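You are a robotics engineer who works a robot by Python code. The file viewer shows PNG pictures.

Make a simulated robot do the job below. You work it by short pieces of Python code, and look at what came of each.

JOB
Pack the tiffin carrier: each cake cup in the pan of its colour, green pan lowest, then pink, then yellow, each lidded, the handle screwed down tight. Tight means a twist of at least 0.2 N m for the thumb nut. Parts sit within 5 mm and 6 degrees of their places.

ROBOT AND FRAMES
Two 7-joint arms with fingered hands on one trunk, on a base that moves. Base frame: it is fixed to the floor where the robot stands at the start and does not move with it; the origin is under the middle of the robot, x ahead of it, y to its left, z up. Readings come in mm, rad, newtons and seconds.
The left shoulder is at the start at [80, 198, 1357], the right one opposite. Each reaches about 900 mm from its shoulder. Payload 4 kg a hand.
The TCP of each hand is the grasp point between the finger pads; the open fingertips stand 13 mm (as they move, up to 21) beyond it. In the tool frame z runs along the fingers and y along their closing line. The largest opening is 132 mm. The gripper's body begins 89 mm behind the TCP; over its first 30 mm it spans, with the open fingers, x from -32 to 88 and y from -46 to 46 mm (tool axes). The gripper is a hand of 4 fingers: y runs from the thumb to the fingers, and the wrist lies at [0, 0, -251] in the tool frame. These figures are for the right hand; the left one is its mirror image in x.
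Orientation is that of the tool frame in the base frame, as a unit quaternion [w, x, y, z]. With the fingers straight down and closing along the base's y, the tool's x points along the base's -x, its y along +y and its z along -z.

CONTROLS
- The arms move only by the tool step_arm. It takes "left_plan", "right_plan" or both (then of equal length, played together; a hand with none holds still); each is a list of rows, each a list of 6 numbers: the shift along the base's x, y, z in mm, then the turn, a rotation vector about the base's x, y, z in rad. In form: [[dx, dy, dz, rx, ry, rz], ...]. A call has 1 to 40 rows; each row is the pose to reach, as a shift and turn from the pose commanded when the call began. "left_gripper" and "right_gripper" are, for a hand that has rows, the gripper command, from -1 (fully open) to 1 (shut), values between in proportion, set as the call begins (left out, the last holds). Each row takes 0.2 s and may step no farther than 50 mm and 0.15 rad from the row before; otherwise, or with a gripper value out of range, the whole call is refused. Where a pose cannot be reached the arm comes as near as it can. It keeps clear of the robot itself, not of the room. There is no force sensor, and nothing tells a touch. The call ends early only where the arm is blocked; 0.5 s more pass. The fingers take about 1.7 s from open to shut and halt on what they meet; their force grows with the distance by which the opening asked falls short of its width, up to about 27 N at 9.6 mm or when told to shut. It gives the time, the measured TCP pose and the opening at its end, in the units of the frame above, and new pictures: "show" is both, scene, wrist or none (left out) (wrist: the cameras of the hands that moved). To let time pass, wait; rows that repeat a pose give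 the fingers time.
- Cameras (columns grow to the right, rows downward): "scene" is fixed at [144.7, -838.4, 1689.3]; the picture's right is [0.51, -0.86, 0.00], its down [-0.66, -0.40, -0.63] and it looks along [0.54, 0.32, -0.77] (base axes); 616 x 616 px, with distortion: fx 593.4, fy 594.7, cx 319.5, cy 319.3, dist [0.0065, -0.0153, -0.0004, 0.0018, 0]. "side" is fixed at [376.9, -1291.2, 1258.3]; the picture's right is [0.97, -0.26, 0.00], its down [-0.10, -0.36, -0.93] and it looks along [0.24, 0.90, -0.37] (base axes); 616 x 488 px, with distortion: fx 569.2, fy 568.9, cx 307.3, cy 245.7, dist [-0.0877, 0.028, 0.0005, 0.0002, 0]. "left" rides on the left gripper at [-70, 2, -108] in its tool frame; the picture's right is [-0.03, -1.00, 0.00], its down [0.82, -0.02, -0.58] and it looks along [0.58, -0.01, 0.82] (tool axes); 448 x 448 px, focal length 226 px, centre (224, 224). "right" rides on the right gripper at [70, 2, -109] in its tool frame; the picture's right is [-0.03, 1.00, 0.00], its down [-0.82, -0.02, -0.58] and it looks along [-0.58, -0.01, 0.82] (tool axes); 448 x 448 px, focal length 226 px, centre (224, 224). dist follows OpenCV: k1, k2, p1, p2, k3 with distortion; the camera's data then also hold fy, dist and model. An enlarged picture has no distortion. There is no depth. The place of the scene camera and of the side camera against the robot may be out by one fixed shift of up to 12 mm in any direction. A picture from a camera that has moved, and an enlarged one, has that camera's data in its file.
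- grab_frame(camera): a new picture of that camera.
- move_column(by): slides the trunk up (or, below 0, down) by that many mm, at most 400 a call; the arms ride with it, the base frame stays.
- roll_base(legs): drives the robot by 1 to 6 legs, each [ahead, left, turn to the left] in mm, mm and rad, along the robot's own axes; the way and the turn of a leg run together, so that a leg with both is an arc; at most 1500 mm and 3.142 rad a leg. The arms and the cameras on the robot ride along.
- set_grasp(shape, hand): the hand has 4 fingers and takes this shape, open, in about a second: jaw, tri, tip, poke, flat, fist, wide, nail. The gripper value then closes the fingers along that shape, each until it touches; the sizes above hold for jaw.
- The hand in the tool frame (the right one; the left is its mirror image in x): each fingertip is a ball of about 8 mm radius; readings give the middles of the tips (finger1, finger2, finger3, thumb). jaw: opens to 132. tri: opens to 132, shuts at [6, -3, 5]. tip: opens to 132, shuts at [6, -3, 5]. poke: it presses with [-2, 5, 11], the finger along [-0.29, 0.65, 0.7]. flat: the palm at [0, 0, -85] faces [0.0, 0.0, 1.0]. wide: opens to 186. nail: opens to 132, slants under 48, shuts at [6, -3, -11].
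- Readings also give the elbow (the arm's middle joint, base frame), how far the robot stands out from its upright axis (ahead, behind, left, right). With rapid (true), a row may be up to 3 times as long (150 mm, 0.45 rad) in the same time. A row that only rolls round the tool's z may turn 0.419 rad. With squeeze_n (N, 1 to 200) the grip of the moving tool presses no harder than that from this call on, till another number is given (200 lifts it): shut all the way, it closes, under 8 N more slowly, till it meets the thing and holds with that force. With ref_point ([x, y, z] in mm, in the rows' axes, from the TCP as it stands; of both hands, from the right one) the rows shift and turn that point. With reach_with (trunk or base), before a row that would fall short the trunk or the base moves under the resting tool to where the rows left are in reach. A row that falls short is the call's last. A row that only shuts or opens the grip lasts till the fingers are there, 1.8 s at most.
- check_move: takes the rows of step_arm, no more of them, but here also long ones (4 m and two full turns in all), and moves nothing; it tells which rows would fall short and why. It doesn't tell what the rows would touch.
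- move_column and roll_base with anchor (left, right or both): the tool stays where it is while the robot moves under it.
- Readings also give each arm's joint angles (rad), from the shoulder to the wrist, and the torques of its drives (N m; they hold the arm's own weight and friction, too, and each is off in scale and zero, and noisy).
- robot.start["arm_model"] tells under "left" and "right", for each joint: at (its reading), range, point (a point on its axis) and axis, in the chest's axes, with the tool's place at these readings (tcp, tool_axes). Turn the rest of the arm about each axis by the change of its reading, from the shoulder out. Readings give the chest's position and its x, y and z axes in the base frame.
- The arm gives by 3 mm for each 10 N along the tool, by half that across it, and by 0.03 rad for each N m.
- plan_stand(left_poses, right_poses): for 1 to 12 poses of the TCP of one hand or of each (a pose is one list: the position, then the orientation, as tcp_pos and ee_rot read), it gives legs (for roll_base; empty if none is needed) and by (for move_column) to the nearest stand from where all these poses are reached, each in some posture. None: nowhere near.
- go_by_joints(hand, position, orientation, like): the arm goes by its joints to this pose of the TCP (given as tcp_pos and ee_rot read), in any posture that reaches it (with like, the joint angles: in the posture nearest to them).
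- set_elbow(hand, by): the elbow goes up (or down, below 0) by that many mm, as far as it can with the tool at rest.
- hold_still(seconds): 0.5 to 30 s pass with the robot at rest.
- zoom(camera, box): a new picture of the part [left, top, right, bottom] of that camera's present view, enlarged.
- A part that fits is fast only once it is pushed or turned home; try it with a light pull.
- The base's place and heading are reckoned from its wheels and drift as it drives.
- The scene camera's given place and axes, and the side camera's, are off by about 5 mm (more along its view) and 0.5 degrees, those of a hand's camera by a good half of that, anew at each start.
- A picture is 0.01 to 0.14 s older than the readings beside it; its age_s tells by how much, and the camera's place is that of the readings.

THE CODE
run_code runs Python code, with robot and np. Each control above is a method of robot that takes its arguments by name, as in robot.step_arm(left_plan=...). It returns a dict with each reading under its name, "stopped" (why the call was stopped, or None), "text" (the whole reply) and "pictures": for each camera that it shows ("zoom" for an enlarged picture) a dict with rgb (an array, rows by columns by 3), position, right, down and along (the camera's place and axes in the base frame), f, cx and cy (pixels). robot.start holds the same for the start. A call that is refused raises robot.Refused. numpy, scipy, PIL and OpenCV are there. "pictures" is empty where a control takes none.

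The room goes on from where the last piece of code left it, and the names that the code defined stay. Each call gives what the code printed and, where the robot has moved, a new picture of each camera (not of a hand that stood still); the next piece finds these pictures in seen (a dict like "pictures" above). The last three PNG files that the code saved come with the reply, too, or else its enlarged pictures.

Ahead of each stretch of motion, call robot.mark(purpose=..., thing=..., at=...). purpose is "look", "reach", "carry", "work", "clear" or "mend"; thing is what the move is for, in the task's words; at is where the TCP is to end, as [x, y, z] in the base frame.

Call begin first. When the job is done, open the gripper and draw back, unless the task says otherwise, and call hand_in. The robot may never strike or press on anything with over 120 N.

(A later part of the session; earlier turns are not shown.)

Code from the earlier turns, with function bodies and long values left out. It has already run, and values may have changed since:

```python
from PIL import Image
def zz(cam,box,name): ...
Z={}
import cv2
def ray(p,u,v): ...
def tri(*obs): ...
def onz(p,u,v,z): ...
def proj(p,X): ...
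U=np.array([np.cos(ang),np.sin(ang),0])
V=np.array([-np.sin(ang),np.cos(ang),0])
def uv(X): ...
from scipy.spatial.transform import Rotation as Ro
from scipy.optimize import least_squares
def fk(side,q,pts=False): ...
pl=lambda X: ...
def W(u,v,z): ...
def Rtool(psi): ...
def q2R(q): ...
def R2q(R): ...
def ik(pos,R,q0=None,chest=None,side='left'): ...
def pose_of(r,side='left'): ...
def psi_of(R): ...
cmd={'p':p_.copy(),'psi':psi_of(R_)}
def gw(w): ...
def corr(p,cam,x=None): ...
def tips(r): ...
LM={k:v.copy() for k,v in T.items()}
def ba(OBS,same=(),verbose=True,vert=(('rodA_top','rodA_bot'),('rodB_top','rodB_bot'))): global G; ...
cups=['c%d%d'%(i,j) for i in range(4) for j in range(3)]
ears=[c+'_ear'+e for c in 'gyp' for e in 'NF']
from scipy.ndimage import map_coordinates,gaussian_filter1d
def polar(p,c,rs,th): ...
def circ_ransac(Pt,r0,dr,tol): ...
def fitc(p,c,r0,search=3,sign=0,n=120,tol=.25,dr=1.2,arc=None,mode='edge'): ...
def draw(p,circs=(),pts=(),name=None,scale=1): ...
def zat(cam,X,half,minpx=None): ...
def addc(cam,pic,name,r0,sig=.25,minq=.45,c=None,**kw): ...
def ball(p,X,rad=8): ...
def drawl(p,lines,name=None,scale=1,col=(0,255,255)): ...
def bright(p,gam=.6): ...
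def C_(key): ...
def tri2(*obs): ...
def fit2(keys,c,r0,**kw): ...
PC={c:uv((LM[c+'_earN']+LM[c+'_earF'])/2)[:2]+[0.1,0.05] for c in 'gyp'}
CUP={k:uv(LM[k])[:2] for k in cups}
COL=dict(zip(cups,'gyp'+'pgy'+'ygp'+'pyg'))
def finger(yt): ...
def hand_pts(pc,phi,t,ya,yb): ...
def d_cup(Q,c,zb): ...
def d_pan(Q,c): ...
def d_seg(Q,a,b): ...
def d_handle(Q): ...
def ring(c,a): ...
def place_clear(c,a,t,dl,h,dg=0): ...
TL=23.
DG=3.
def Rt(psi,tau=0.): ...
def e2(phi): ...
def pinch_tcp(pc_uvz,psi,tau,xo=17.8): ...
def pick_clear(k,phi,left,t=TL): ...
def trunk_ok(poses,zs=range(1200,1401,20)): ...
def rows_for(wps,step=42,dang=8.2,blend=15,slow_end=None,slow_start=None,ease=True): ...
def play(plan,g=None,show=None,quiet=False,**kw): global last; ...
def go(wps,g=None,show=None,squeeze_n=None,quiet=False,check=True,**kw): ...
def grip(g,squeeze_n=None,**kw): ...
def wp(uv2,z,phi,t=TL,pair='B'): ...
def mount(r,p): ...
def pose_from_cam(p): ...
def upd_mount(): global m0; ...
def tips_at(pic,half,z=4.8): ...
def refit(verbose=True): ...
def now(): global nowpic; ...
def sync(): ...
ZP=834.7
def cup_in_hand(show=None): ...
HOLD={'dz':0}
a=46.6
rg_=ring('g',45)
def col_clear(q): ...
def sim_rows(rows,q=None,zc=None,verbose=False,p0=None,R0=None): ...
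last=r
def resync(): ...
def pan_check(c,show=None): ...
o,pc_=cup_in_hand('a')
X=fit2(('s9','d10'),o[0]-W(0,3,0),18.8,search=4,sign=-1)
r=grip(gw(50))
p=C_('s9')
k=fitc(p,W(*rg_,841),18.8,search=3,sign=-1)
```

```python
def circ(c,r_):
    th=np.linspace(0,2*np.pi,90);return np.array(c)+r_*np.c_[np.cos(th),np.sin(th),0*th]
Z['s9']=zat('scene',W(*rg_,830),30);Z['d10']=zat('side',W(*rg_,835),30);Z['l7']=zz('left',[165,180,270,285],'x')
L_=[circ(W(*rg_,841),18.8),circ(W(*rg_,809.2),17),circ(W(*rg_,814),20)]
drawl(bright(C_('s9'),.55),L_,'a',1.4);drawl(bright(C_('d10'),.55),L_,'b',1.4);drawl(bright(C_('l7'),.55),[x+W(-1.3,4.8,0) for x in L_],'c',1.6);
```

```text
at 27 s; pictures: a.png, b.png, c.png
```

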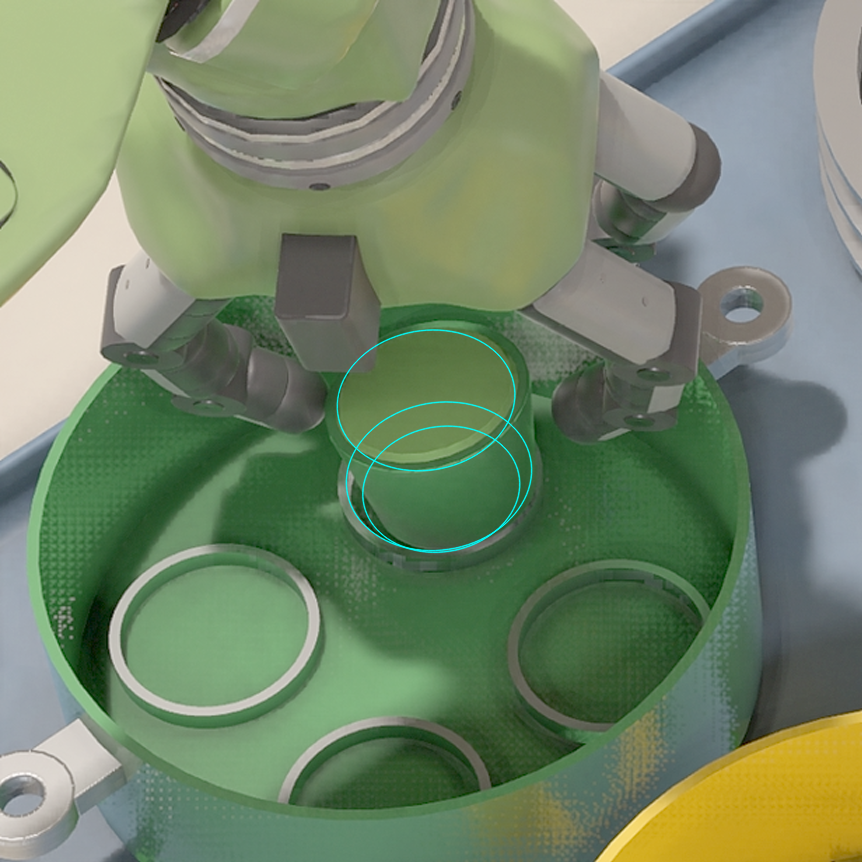

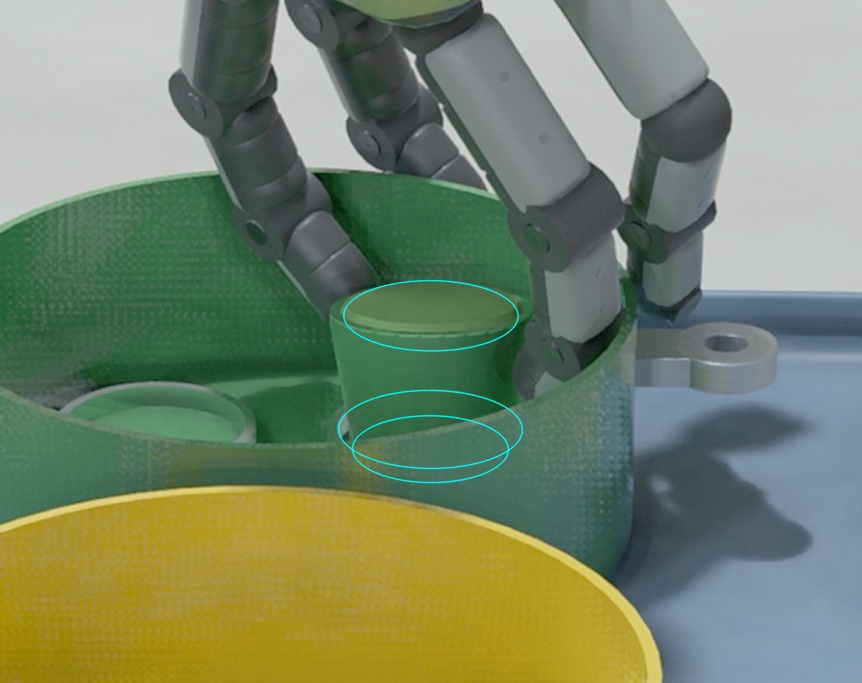

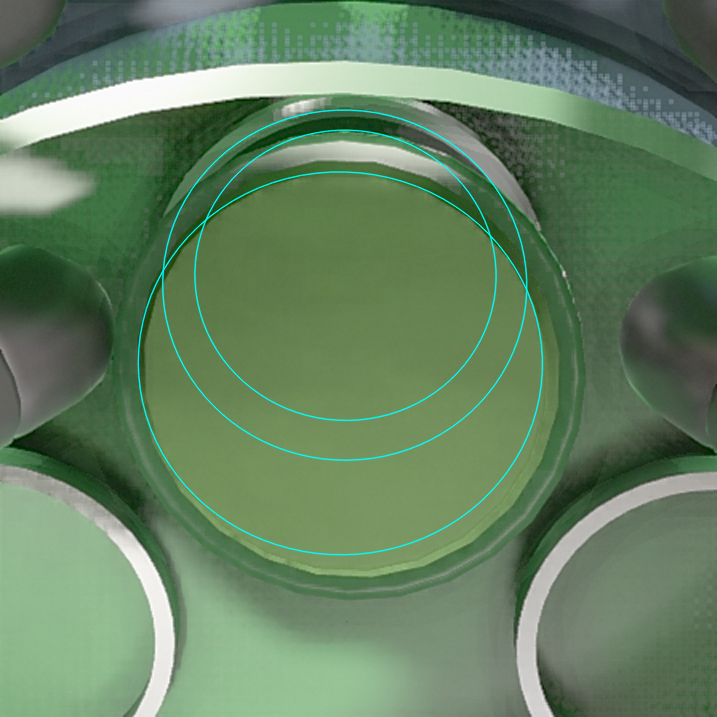

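```python
def circ3(c,r_,n,N=90):
    n=n/np.linalg.norm(n);a_=np.cross(n,V);a_/=np.linalg.norm(a_);b_=np.cross(n,a_);th=np.linspace(0,2*np.pi,N)
    return c+r_*(np.outer(np.cos(th),a_)+np.outer(np.sin(th),b_))
def cup_lines(top,n,rb=17): n=n/np.linalg.norm(n);return [circ3(top,18.8,n),circ3(top-1.4*n,22.25,n),circ3(top-31.7*n,rb,n)]
def gradmag(p,s=1.5):
    im=cv2.GaussianBlur(np.log(p['rgb'].astype(np.float32)+12),(0,0),s)
    gx=cv2.Sobel(im,cv2.CV_32F,1,0);gy=cv2.Sobel(im,cv2.CV_32F,0,1);return gx,gy
def edge_score(p,Gxy,X,cap=.25):
    px=proj(p,X);t=np.gradient(px,axis=0);t/=np.linalg.norm(t,axis=1)[:,None]+1e-9
    gx,gy=[np.stack([map_coordinates(g[:,:,k],[px[:,1]-.5,px[:,0]-.5],order=1) for k in range(3)],1) for g in Gxy]
    return np.minimum(np.linalg.norm(gx*t[:,1:2]-gy*t[:,0:1],axis=1),cap).mean()
from scipy.optimize import minimize
ps=[C_('s9'),C_('d10')];Gs=[gradmag(p) for p in ps]
def sc(x):
    n=W(x[3]/30,x[4]/30,1);top=W(rg_[0]+x[0],rg_[1]+x[1],x[2]+843);L=cup_lines(top,n)
    return -sum(edge_score(p,g,L[0])+edge_score(p,g,L[1]) for p,g in zip(ps,Gs))
best=min((minimize(sc,np.array([0,-1,0,0,4.])+np.random.default_rng(i).normal(0,1,5),method='Powell') for i in range(12)),key=lambda s:s.fun)
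x=best.x;print(x,best.fun,'tilt',np.degrees(x[3:]/30))
n=W(x[3]/30,x[4]/30,1);top=W(rg_[0]+x[0],rg_[1]+x[1],x[2]+843);L_=cup_lines(top,n);print('foot',uv(top-31.7*n/np.linalg.norm(n))-[*rg_,0])
drawl(bright(C_('s9'),.55),L_,'a',1.4);drawl(bright(C_('d10'),.55),L_,'b',1.4);drawl(bright(C_('l7'),.55),[x+W(-1.3,4.8,0) for x in L_],'c',1.6);
```

```text
[-0.2 -0.5  0.3 -0.3  4.4] -0.9615650917425816 tilt [-0.6  8.3]
foot [  0.1  -5.1 811.9]
at 27 s; pictures: a.png, b.png, c.png
```

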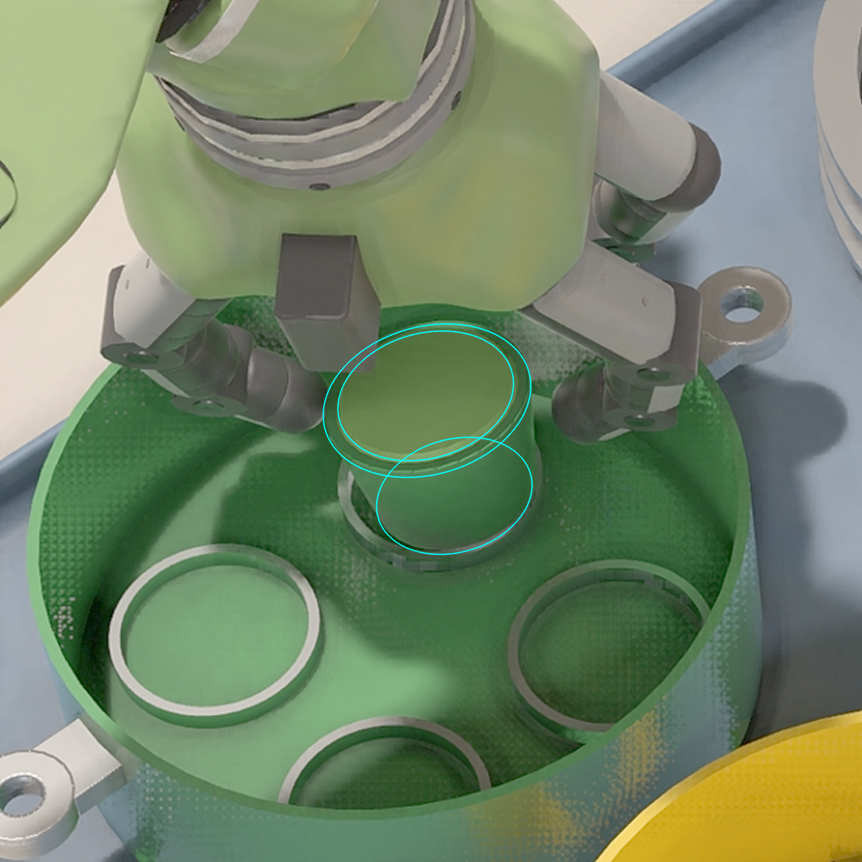

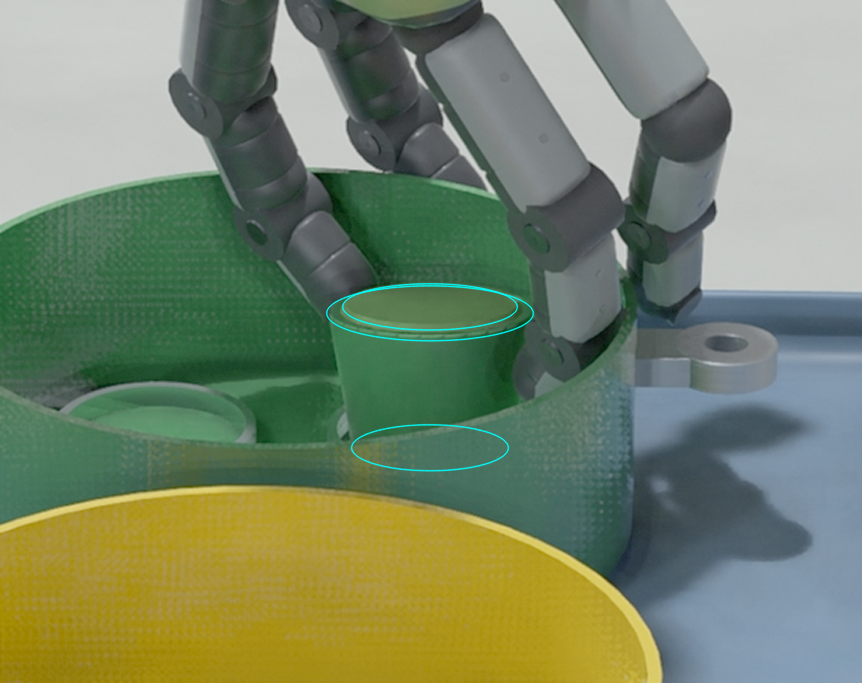

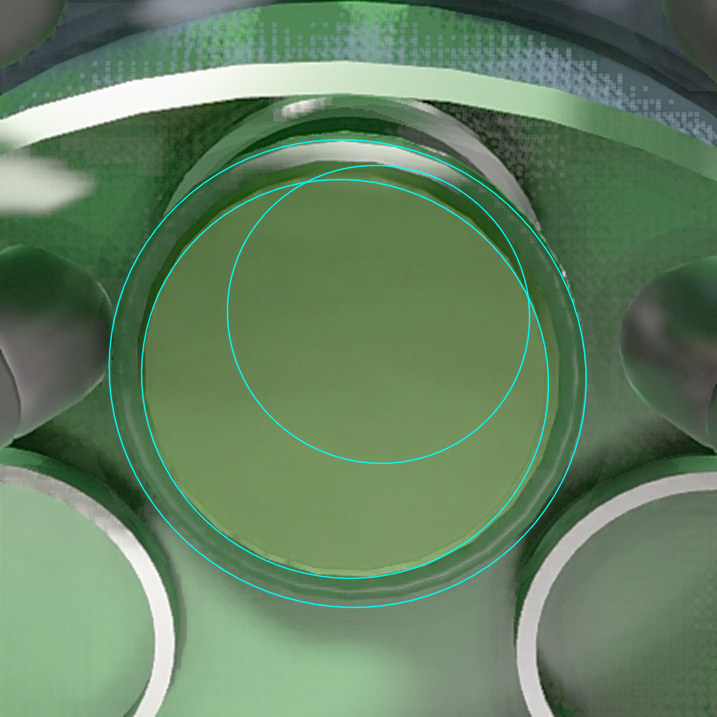

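```python
robot.mark(purpose='mend',thing='green cake cup',at=(cmd['p']+W(-1,2.5,0)).round().tolist())
r=go([(cmd['p']+W(-1.3,1.3,0),cmd['psi'],cmd['tau'])],g=gw(40.5));print(sync())
def cup_pose(c_uvz,x0=(0,0,0,0,0),draws=None):
    Z['s9']=zat('scene',W(*c_uvz)-[0,0,12],30);Z['d10']=zat('side',W(*c_uvz)-[0,0,6],30)
    ps=[C_('s9'),C_('d10')];Gs=[gradmag(p) for p in ps]
    def sc(x):
        L=cup_lines(W(*(np.array(c_uvz)+x[:3])),W(x[3]/30,x[4]/30,1))
        return -sum(edge_score(p,g,L[0])+.5*edge_score(p,g,L[1]) for p,g in zip(ps,Gs))+1e-4*(x@x)
    best=min((minimize(sc,np.array(x0)+np.random.default_rng(i).normal(0,1,5),method='Powell') for i in range(10)),key=lambda s:s.fun)
    x=best.x;n=W(x[3]/30,x[4]/30,1);top=W(*(np.array(c_uvz)+x[:3]))
    if draws:
        for p,nm in zip(ps,draws): drawl(bright(p,.55),cup_lines(top,n),nm,1.4)
    return 'top',x[:3].round(1),'tilt',np.degrees(x[3:]/30).round(1),'foot',uv(top-31.7*n/np.linalg.norm(n))-[*c_uvz[:2],0],round(best.fun,2)
print(cup_pose([*rg_,841],(0,0,2,0,4),'ab'))
```

```text
t 27.3 n 1 uvz [ 718.7 -135.9  847.4] err [0.1 0.4 0.1] rot [-0.4 -0.5 -0.2] w 40.8 chest 1354.5 None []
[-0.5  0.3  0.1]
('top', array([ 0.2, -0.8,  2.3]), 'tilt', array([-1.2,  7.5]), 'foot', array([  0.9,  -4.9, 811.9]), np.float64(-0.73))
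at 27 s; pictures: scene, left, side, a.png, b.png
```

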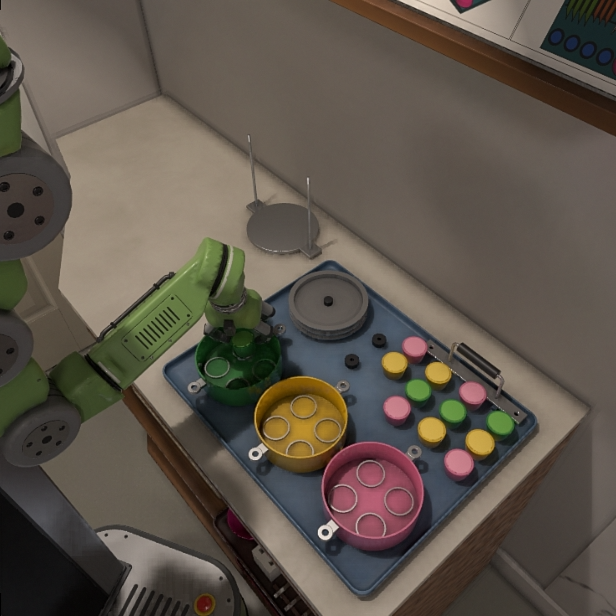

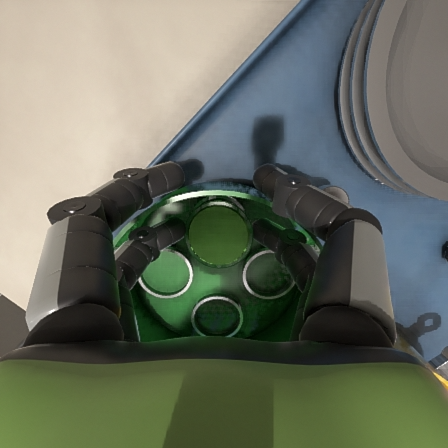

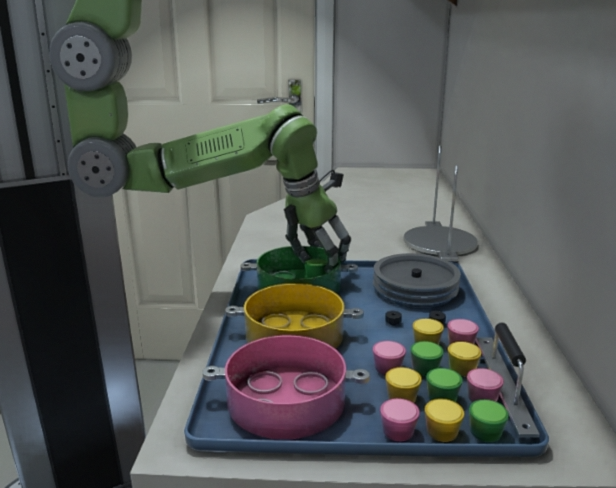

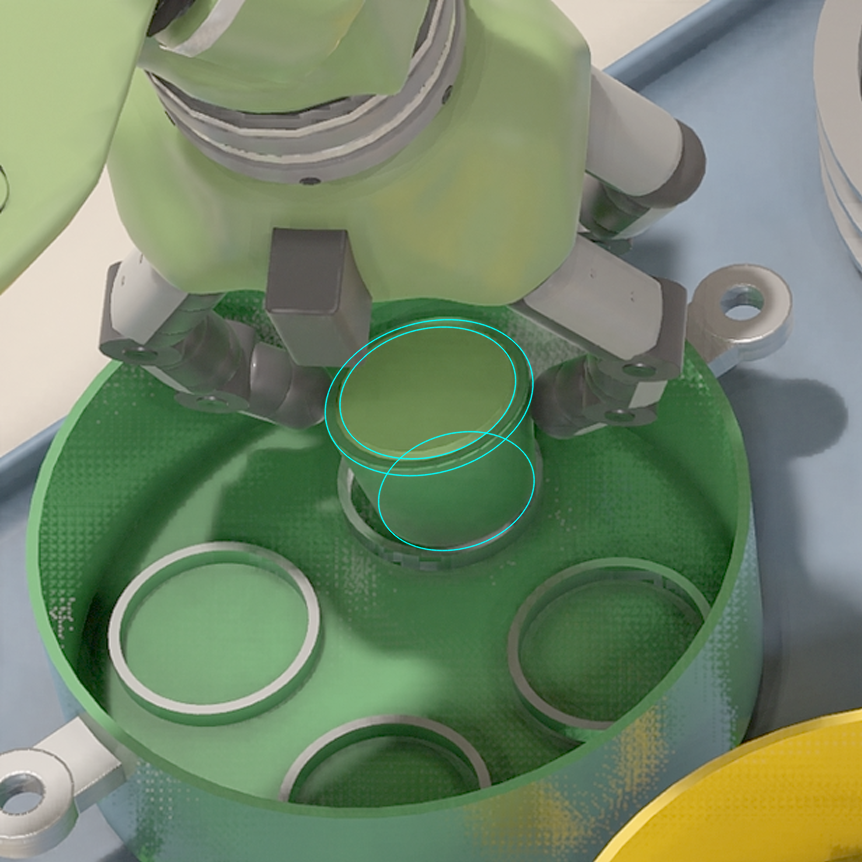

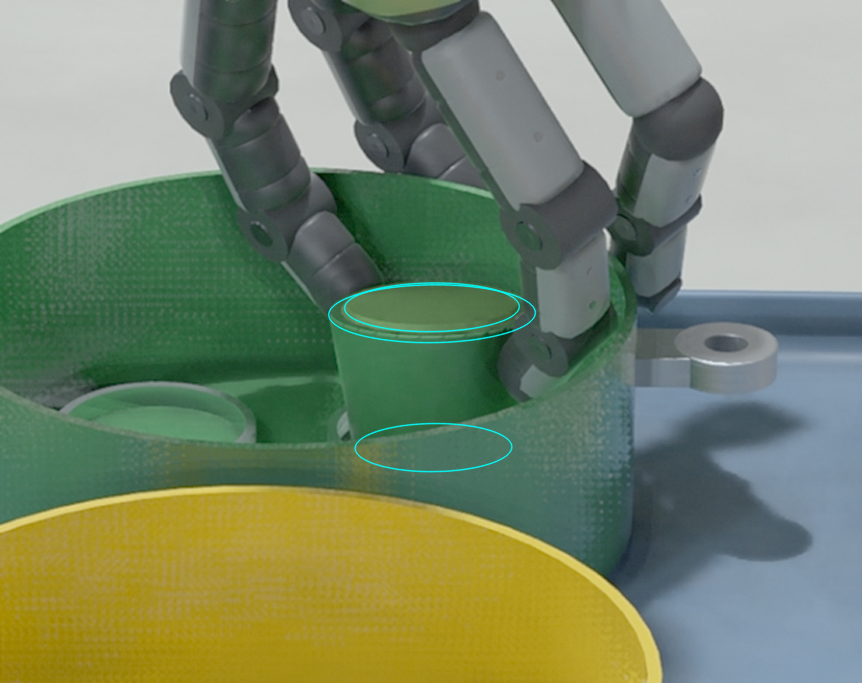

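```python
p,R=now();piv=p+R@np.array([17.8,0,4.6])+W(*(-2.5*e2(46.6)),0)
rv=np.radians(7.8)*U+np.radians(.9)*V
def about(piv,p,rv,sh): return [float(x) for x in (*(piv+Ro.from_rotvec(rv).apply(p-piv)+sh-p),*rv)]
rows=[about(piv,p,rv*.15,W(.2,.6,2.6)),about(piv,p,rv*.7,W(.6,1.6,3.2)),about(piv,p,rv,W(.7,2,2.5)),about(piv,p,rv,W(.7,2,-1.2))]
r=robot.step_arm(left_plan=rows);last=r;print(r['stopped'],uv(now()[0]-p-rows[-1][:3]))
print(cup_pose([*rg_,841],(0,0,1,0,0),'ab'))
for e_ in ('g_earN','g_earF'):
    k=fitc(C_('s9'),LM[e_],5,search=2.5,sign=1);print(e_,uv(k[0]-LM[e_]),k[1:])
```

```text
None [-2.8 -0.  -0.3]
('top', array([-0.5, -0.6, -0.7]), 'tilt', array([-0.4,  4.6]), 'foot', array([ -0.3,  -3.1, 808.7]), np.float64(-0.64))
g_earN [ 0.1 -0.2  0. ] (np.float64(4.986801423740259), np.float64(0.6833333333333333))
g_earF [ 0.3 -0.1  0. ] (np.float64(4.590390496559871), np.float64(0.8083333333333333))
at 29 s; pictures: scene, left, side, a.png, b.png
```

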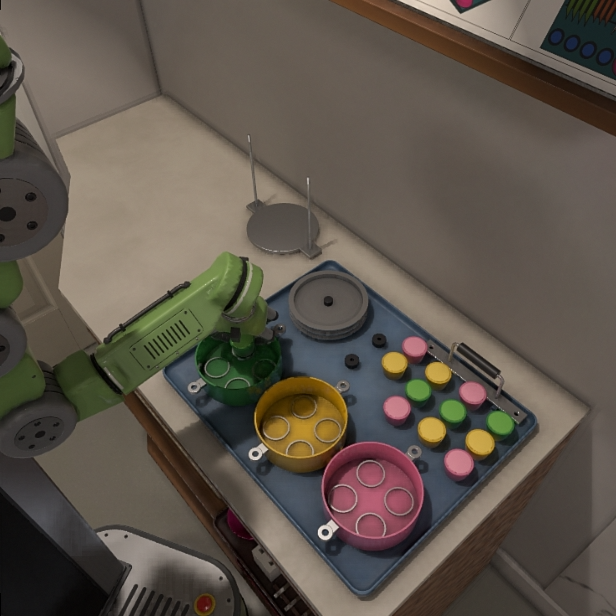

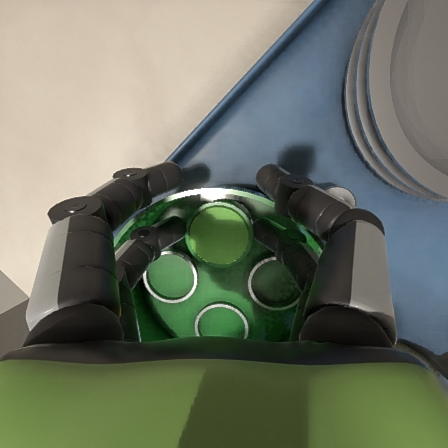

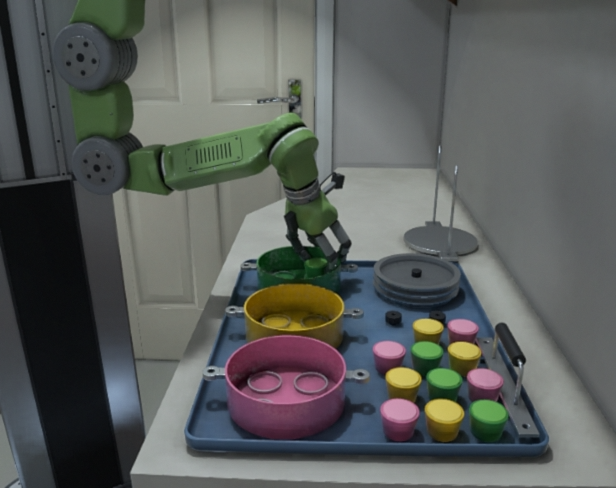

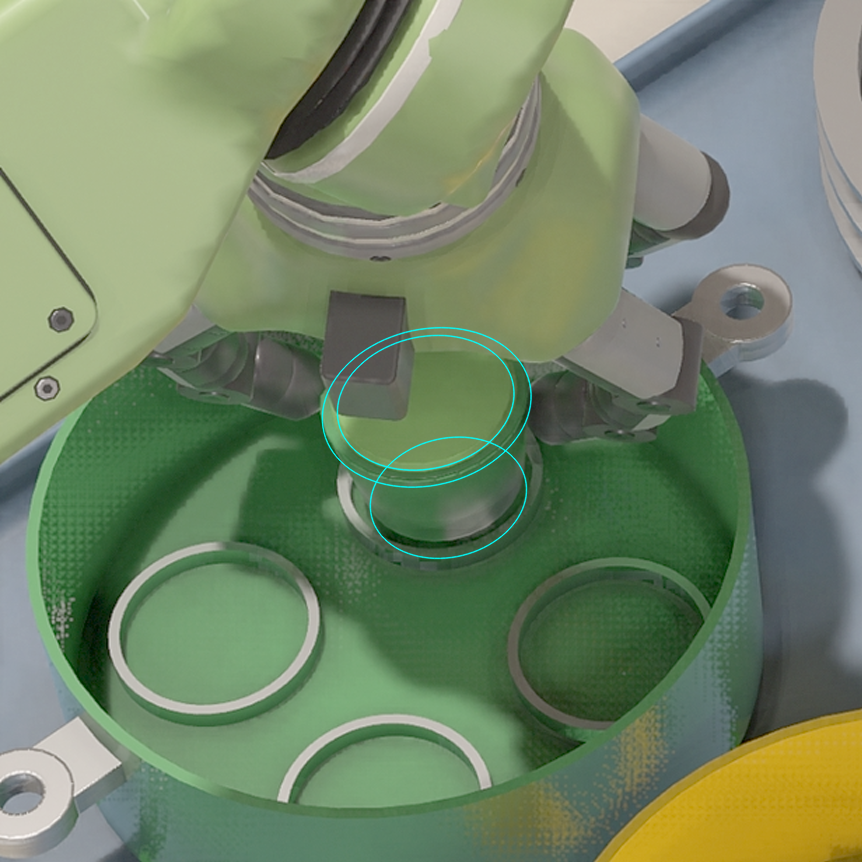

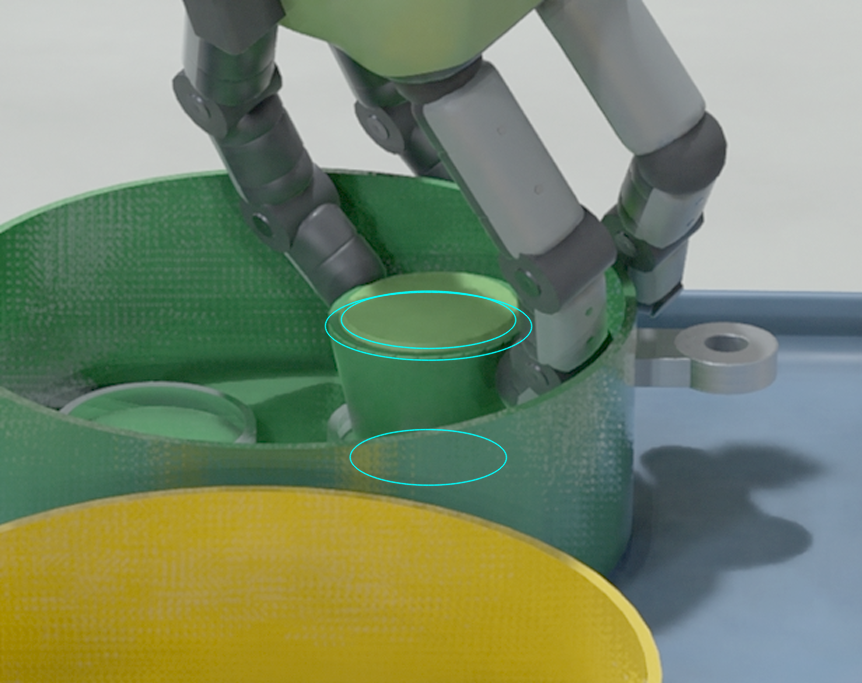

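```python
Rc=Ro.from_rotvec(rv).as_matrix()@Rt(cmd['psi'],cmd['tau'])
cmd['p']=now()[0];cmd['psi']=psi_of(Rc);cmd['tau']=np.degrees(np.arcsin(-Rc[2,0]))
def with_residual(plan,Rc,start=3):
    rows,end=plan;R0=Rt(cmd['psi'],cmd['tau']);res=Ro.from_matrix(Rc@R0.T).as_rotvec();out=[]
    for i,w in enumerate(rows):
        f=np.clip(1-(i+1-start)/4,0,1);Ri=Ro.from_rotvec(res*f).as_matrix()@Ro.from_rotvec(w[3:]).as_matrix()@R0
        out.append(w[:3]+[float(x) for x in Ro.from_matrix(Ri@Rc.T).as_rotvec()])
    return out,end
robot.mark(purpose='clear',thing='green cake cup',at=(cmd['p']+[0,0,40]).round().tolist())
r=robot.step_arm(left_plan=[[0.]*6],left_gripper=gw(51));last=r;print(r['left_fingertips'])
OFF=np.array([-1.2,4.8])
ph=46.6;k='c20'
wps=[(cmd['p']+[0,0,48],cmd['psi'],cmd['tau']),wp(CUP[k]+OFF+DG*e2(ph),884,ph),wp(CUP[k]+OFF+DG*e2(ph),856,ph)]
plan=with_residual(rows_for(wps,blend=[16,25],slow_start=(10,8)),Rc)
print(sim_rows(plan[0],R0=Rc)[0],robot.check_move(left_plan=plan[0])['text'][:60])
robot.mark(purpose='reach',thing='yellow cake cup',at=wp(CUP[k]+OFF+DG*e2(ph),ZP,ph)[0].round().tolist())
r=play(plan);print(sync(),r['left_joint angles'])
def see_cups(left,off,show=None,names=None):
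    """places of the waiting cups' tops in the hand camera, less the model"""
    out={};full=corr(now() and nowpic,'left')
    for k in (names or left):
        c0=LM[k]+W(*off,0);u_,v_=proj(full,c0)[0]
        if not(25<u_<423 and 25<v_<330): continue
        pic=zat('left',c0,35);p=corr(pic,'left');o=fitc(p,c0,18.85,search=4,sign=-1,dr=.5,tol=.2)
        if o and o[2]>.45: out[k]=(uv(o[0]-LM[k])[:2].round(1),round(float(o[1]),2),round(float(o[2]),2))
    return out
left=[c for c in cups if c!='c00']
print(see_cups(left,OFF))
print(cup_pose([*rg_,841],(0,0,0,0,0),'ab'))
```

```text
[[-17.9, 31.8, 6.0], [17.3, 32.4, 5.2], [17.9, -32.9, 5.4], [-18.4, -32.6, 5.4]]
{'col': np.float64(28.0), 'err': np.float64(0.0), 'speed': np.float64(0.62), 'q6': np.float64(2.43), 'elbow': np.float64(1035.0)} every row is in reach
left fingertips at the last pose, as n
t 32.9 n 15 uvz [ 842.8 -475.5  865.5] err [-1.5  0.8 -1.7] rot [-0.1 -0.5 -0.2] w 51.1 chest 1353.9 None []
[-0.1  0.6 -2.6] [0.237, 0.283, 0.272, 1.227, 1.943, 2.215, -0.829]
{'c11': (array([-0.2, -1.9]), 18.4, 1.0), 'c12': (array([-0.6, -1.9]), 18.45, 1.0), 'c21': (array([-0.6, -1.4]), 18.44, 0.68), 'c22': (array([-1. , -1.5]), 18.49, 1.0), 'c30': (array([-0.3, -0.8]), 18.46, 0.78), 'c32': (array([-0.9, -1. ]), 18.6, 0.68)}
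('top', array([ 0.4,  1.6, -0.2]), 'tilt', array([-1.5, -0.9]), 'foot', array([  1.2,   2.1, 809.1]), np.float64(-0.62))
at 33 s; pictures: scene, left, side, a.png, b.png
```

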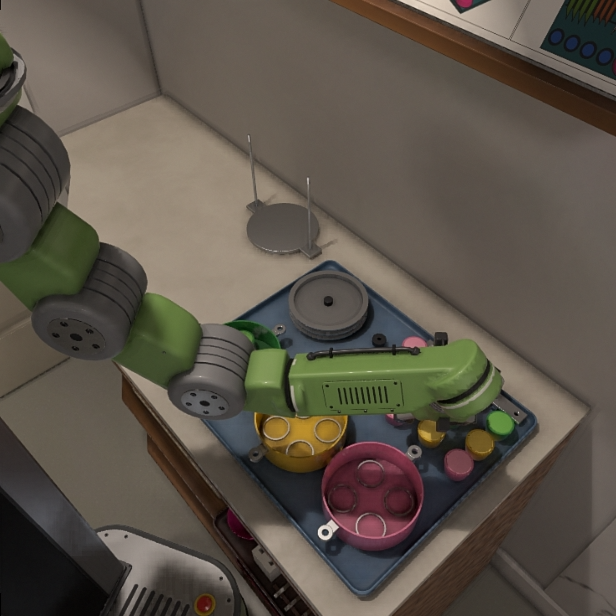

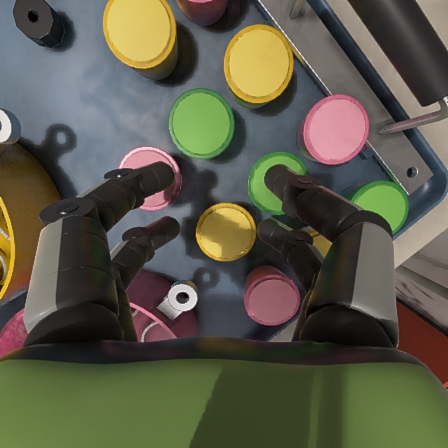

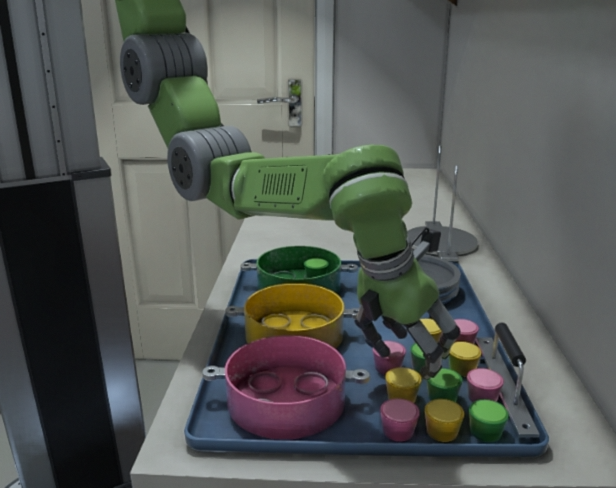

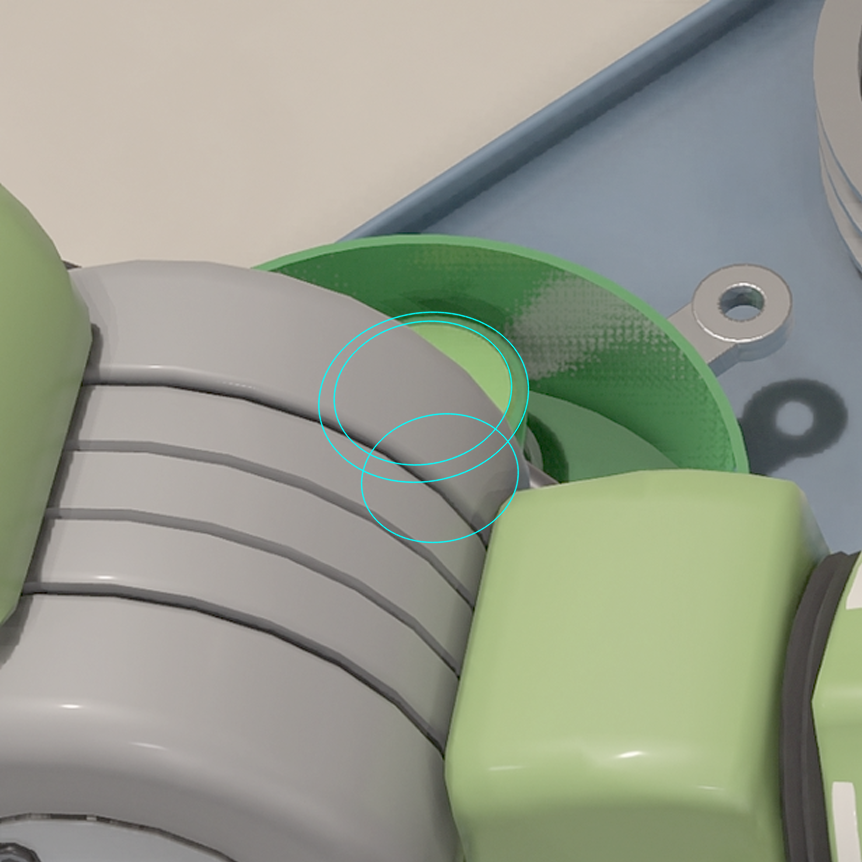

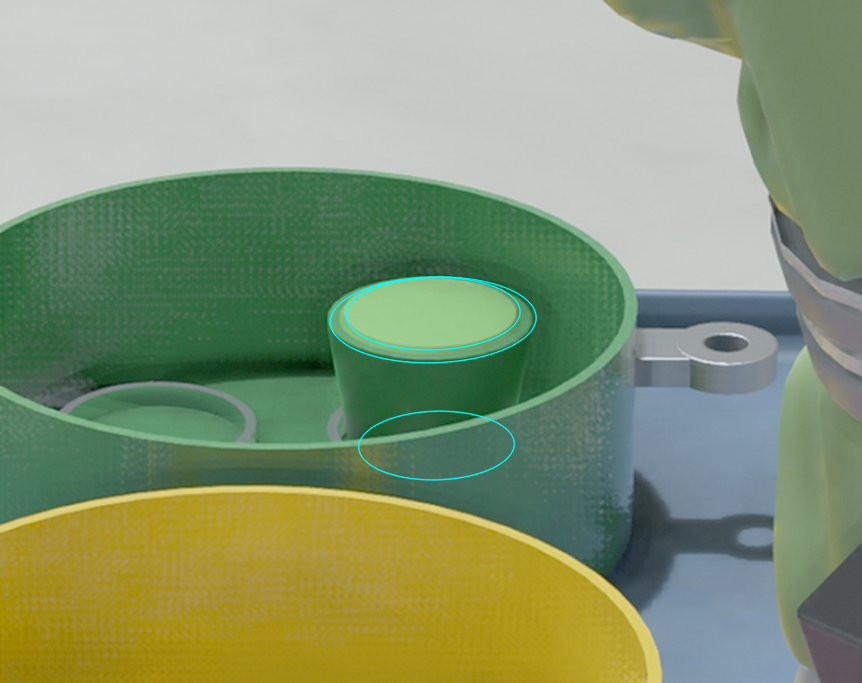

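```python
ZC=LM['c00'][2];ZR=814.2;ZRIM=857.55
placed={('g',45):np.array([.6,1.4])}
def edges(p,c,r0,sign,search,n=120):
    o=fitc(p,c,r0,search=search,sign=sign,dr=max(.04*r0,.5),tol=.2,n=n)
    if not o: return None
    c,r_,qv=o;th=np.linspace(0,2*np.pi,n,endpoint=False);rs=np.arange(r_-.8,r_+.8,.04);im,ins=polar(p,c,rs,th)
    g=gaussian_filter1d(im,4,axis=1,order=1,mode='nearest');sc=np.linalg.norm(g,axis=2) if sign==0 else sign*g.sum(2)
    j=sc.argmax(1);k=ins&(abs(rs[j]-r_)<.22)&(sc.max(1)>.1)
    return np.c_[c[0]+np.cos(th)*rs[j],c[1]+np.sin(th)*rs[j],np.full(n,c[2])][k],k.mean()
def locate(circles,d0,search=4,minq=.3,verbose=True,show=None):
    """d: true place of the hand less its reported place, from known level circles (name, centre, radius, sign)"""
    now();full=corr(nowpic,'left');o=full['position'];d=np.array(d0,float);pics={}
    for it in range(2):
        data=[]
        for nm,c,r0,sign in circles:
            c0=c-d;u_,v_=proj(full,c0)[0]
            if (c0-o)@full['along']<30 or not(5<u_<443 and 5<v_<335): continue
            if nm not in pics: pics[nm]=corr(zat('left',c0,r0*1.35+6),'left')
            e=edges(pics[nm],c0,r0,sign,search if it==0 else 1.3,n=120 if r0<40 else 300)
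            if e and e[1]>(minq if r0<40 else .18): data.append((nm,c,r0,(e[0]-o)/(o[2]-c0[2]),e[1]))
        if not data: raise RuntimeError('no circles seen')
        def f(x,split=False):
            out=[np.linalg.norm(((o+x)+D*((o+x)[2]-c[2])-c)[:,:2],axis=1)-r0 for nm,c,r0,D,_ in data]
            return out if split else np.r_[np.concatenate(out),(x[2]-d0[2])*.15]
        cands=[least_squares(f,d,loss='cauchy',f_scale=.25)]
        for nm,c,r0,D,_ in data:
            s=least_squares(lambda x:np.linalg.norm(((o+[*x,d[2]])+D*(o[2]+d[2]-c[2])-c)[:,:2],axis=1)-r0,d[:2]);cands.append(least_squares(f,np.r_[s.x,d[2]],loss='cauchy',f_scale=.25))
        d=min(cands,key=lambda s:s.cost).x
    rs=f(d,True);good=sum(np.sqrt((x**2).mean())<.5 for x in rs)
    if verbose: print('  d',uv(d),' '.join('%s:%.2f/%.1f'%(n[0],n[4],np.sqrt((x**2).mean())) for n,x in zip(data,rs)))
    if show:
        pic=corr(robot.zoom(camera='left',box=[84,70,364,350])['pictures']['zoom'],'left');draw(bright(pic,.75),[(c-d,r0) for nm,c,r0,s in circles if (c-d-o)@full['along']>60],name=show,scale=1.8)
    if good>=2: KD.append((np.array(last['left_joint angles']),last['chest position'][2],pose_from_cam(nowpic),d.copy()))
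    return d,good
KD=[]
def cup_circles(left): return [(k,LM[k],18.83,-1) for k in left]+[(k+'r',LM[k]-[0,0,1.4],22.2,-1) for k in left[:0]]
def ear_circles(): return [(k,LM[k],5.0,1) for k in ears]
def pan_circles(c):
    out=[('rim'+c,W(*PC[c],ZRIM),71.5,1)]
    for a_ in (45,135,225,315):
        if (c,a_) not in placed: out.append(('%s%d'%(c,a_),W(*ring(c,a_),ZR),19.95,1))
    return out
d,good=locate(cup_circles(left)+ear_circles(),W(.5,1.4,3),show='a');print(good,uv(cmd['p']+d),uv(wp(CUP['c20']+DG*e2(ph),856,ph)[0]))
```

```text
d [0.3 1.7 1.3] c01:0.72/0.3 c10:0.72/0.3 c11:1.00/0.3 c12:1.00/0.3 c20:0.77/0.2 c21:0.76/0.2 c22:1.00/0.2 c30:0.78/0.3 c32:0.72/0.1 p_earF:0.91/0.2
10 [ 844.5 -474.   865.9] [ 845.5 -481.1  867.2]
at 33 s; pictures: a.png
```

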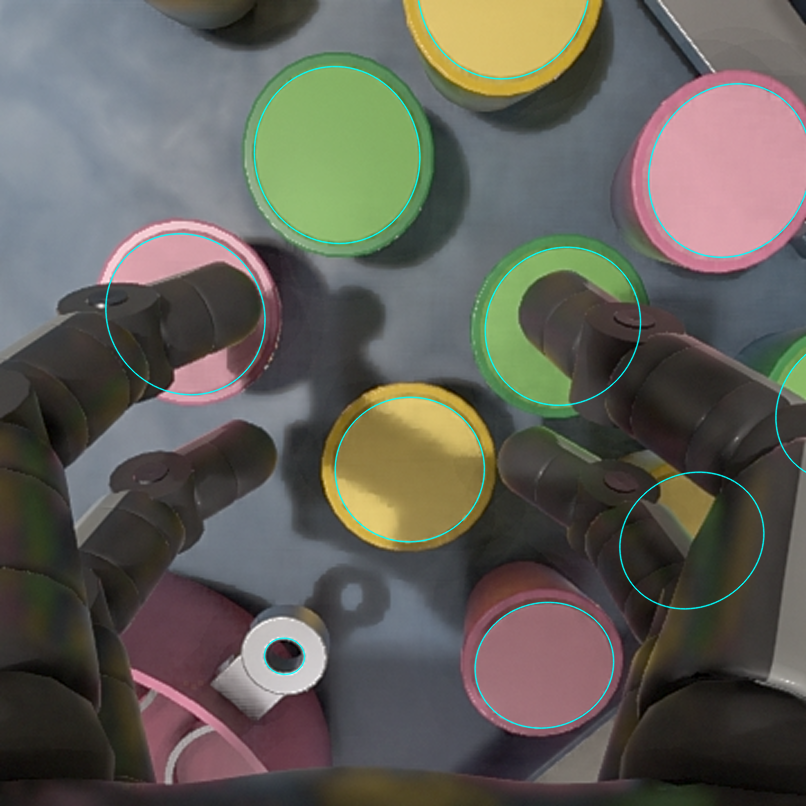

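```python
CH={'g':'green','y':'yellow','p':'pink'}
ST={}
def cup_circles(left): return [(k,LM[k],18.65,-1) for k in left]
def safe_go(wps,mincol=15,**kw):
    ex={k:kw.pop(k) for k in ('g','squeeze_n','quiet') if k in kw}
    plan=rows_for(wps,**kw);res,_=sim_rows(plan[0])
    t=robot.check_move(left_plan=plan[0])['text']
    if res['col']<mincol or not t.startswith('every row is in reach'): raise RuntimeError('not moved: %s %s'%(res,t))
    if ex.get('squeeze_n') is None: ex.pop('squeeze_n',None)
    r=play(plan,**ex);e=sync();print('  servo',e,'col',round(col_clear(np.array(r['left_joint angles']))),res['col'],np.array(r['left_joint angles']).round(2).tolist());return r
def shifted(w,d): return (w[0]-d,w[1],w[2])
def pinch_now():
    p,R=now();return p+R@np.array([17.8 if cmd['tau']>=0 else -17.8,0,4.6])
def take(k,ph,d,t=TL,pair='B',dg=DG):
    safe_go([shifted(wp(CUP[k]+dg*e2(ph),ZP,ph,t,pair),d)],step=9)
    grip(gw(40.5));sync()
    pc_=pinch_now()+d;HOLD['dz']=ZC-pc_[2];o,pc2=cup_in_hand()
    print('  pinch z',pc_[2].round(1),'cup from pinch',uv(o[0]-pc2),'cup moved',uv(o[0]+d-LM[k])[:2],o[1:])
    ST.update(k=k,t=t,pair=pair,ph=ph)
    left.remove(k)
def carry(a_,dguess,zc=896,zh=868,via=None):
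    k=ST['k'];c=COL[k];ph=a_+1.6;t,pair=ST['t'],ST['pair']
    if pair=='B' and abs(ph-ST['ph'])>180: ph+=360*np.sign(ST['ph']-ph)
    ST['a']=a_;ST['ph2']=ph;tgt=ring(c,a_)+(DG+1.2)*e2(ph)
    robot.mark(purpose='carry',thing=CH[c]+' cake cup',at=wp(tgt,839,ph,t,pair)[0].round().tolist())
    up=(cmd['p']+[0,0,zc-ZP],cmd['psi'],cmd['tau'])
    safe_go([up]+(via or [])+[shifted(wp(tgt,zc,ph,t,pair),dguess),shifted(wp(tgt,zh,ph,t,pair),dguess)],blend=[22]+[40]*len(via or [])+[10],slow_start=(8,8),slow_end=(20,12))
def aim(dguess,show=None):
    k=ST['k'];c=COL[k]
    d,good=locate(pan_circles(c)+ear_circles()+[x for o_ in 'gyp' if o_!=c for x in pan_circles(o_)]+cup_circles(left),dguess,show=show)
    o,pc_=cup_in_hand();top=o[0]+d
    print('  cup from pinch',uv(o[0]-pc_),'top vs ring',uv(top)[:2]-ring(c,ST['a']),top[2].round(1),'good',good,o[1:])
    ST['d']=d;ST['top']=top;ST['pc']=pc_+d;return d,good
take('c20',46.6,d)
carry(45,W(.5,-2,0))
d,good=aim(W(.5,-2,0),'a')
```

```text
t 34.1 n 3 uvz [ 844.8 -484.1  846.1] err [-0.4 -1.2  1.5] rot [-0.3 -0.4 -0.2] w 51.1 chest 1353.9 None []
  servo [-1.1 -0.9  0.5] col 171 170.0 [0.23, 0.32, 0.22, 1.18, 2.0, 2.12, -0.74]
t 34.9 n 1 uvz [ 844.9 -484.   846.2] err [ 0.8 -0.3  1.1] rot [-0.3 -0.4 -0.2] w 41.2 chest 1353.9 None []
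  pinch z 835.1 cup from pinch [-2.1 -2.3  3.3] cup moved [-1.  -1.1] (np.float64(18.801016494429234), np.float64(0.825))
t 37.8 n 12 uvz [ 727.2 -302.4  881.5] err [ 1.7 -0.9  2.3] rot [-0.2 -0.5 -0.2] w 40.5 chest 1353.6 None []
  servo [ 2.9 -0.6  1.5] col 53 43.0 [0.38, -0.41, 0.43, 1.93, 1.82, 2.39, -1.14]
  d [ 1.3 -0.5  0.4] rimy:0.32/0.6 y45:0.35/0.9 y135:0.72/0.2 y225:1.00/0.1 y315:0.86/0.2 g_earF:0.93/0.2 rimg:0.31/0.7 g135:0.82/0.7 g225:0.68/0.6 g315:0.82/0.3 c01:0.78/0.4 c10:0.80/0.4
  cup from pinch [-1.8 -1.8  3.3] top vs ring [4.8 2.1] 873.2 good 7 (np.float64(18.306835424388808), np.float64(0.8416666666666667))
at 38 s; pictures: scene, left, side, a.png
```

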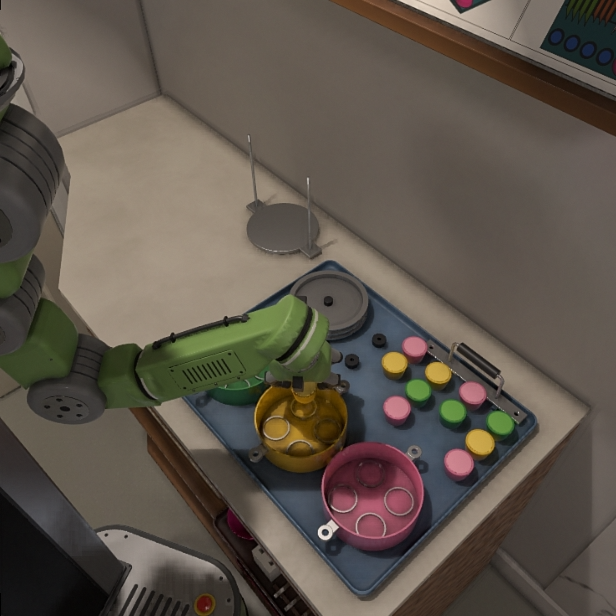

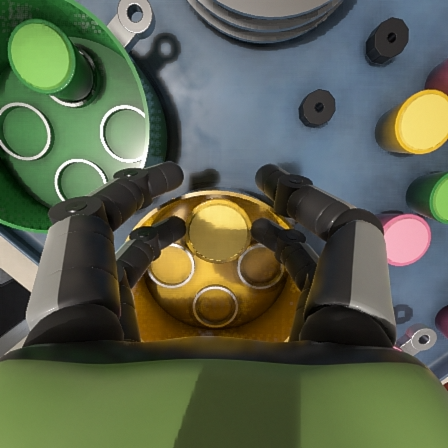

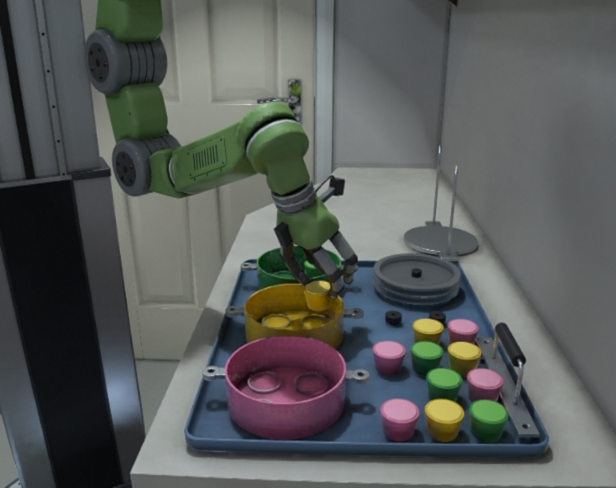

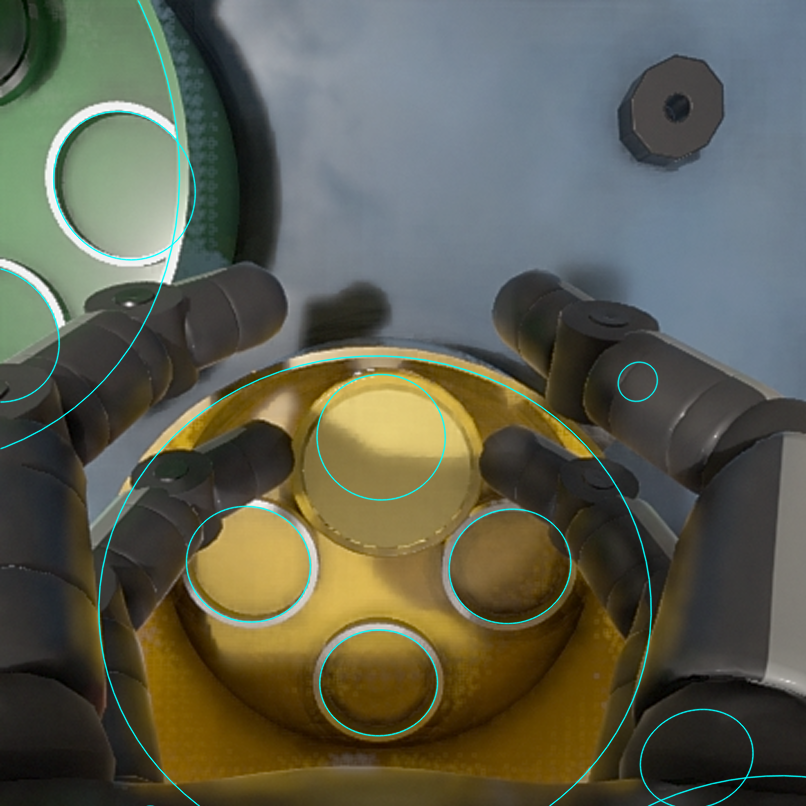

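```python
Z['d10']=zat('side',ST['top']-[0,0,10],30);drawl(bright(C_('d10'),.7),cup_lines(ST['top'],W(0,0,1)),'a',1.4)
o,pc_=cup_in_hand('b');print(o)
```

```text
(array([ 588.8, -515.4,  872.7]), np.float64(18.321385712790583), np.float64(0.85))
at 38 s; pictures: a.png, b.png
```

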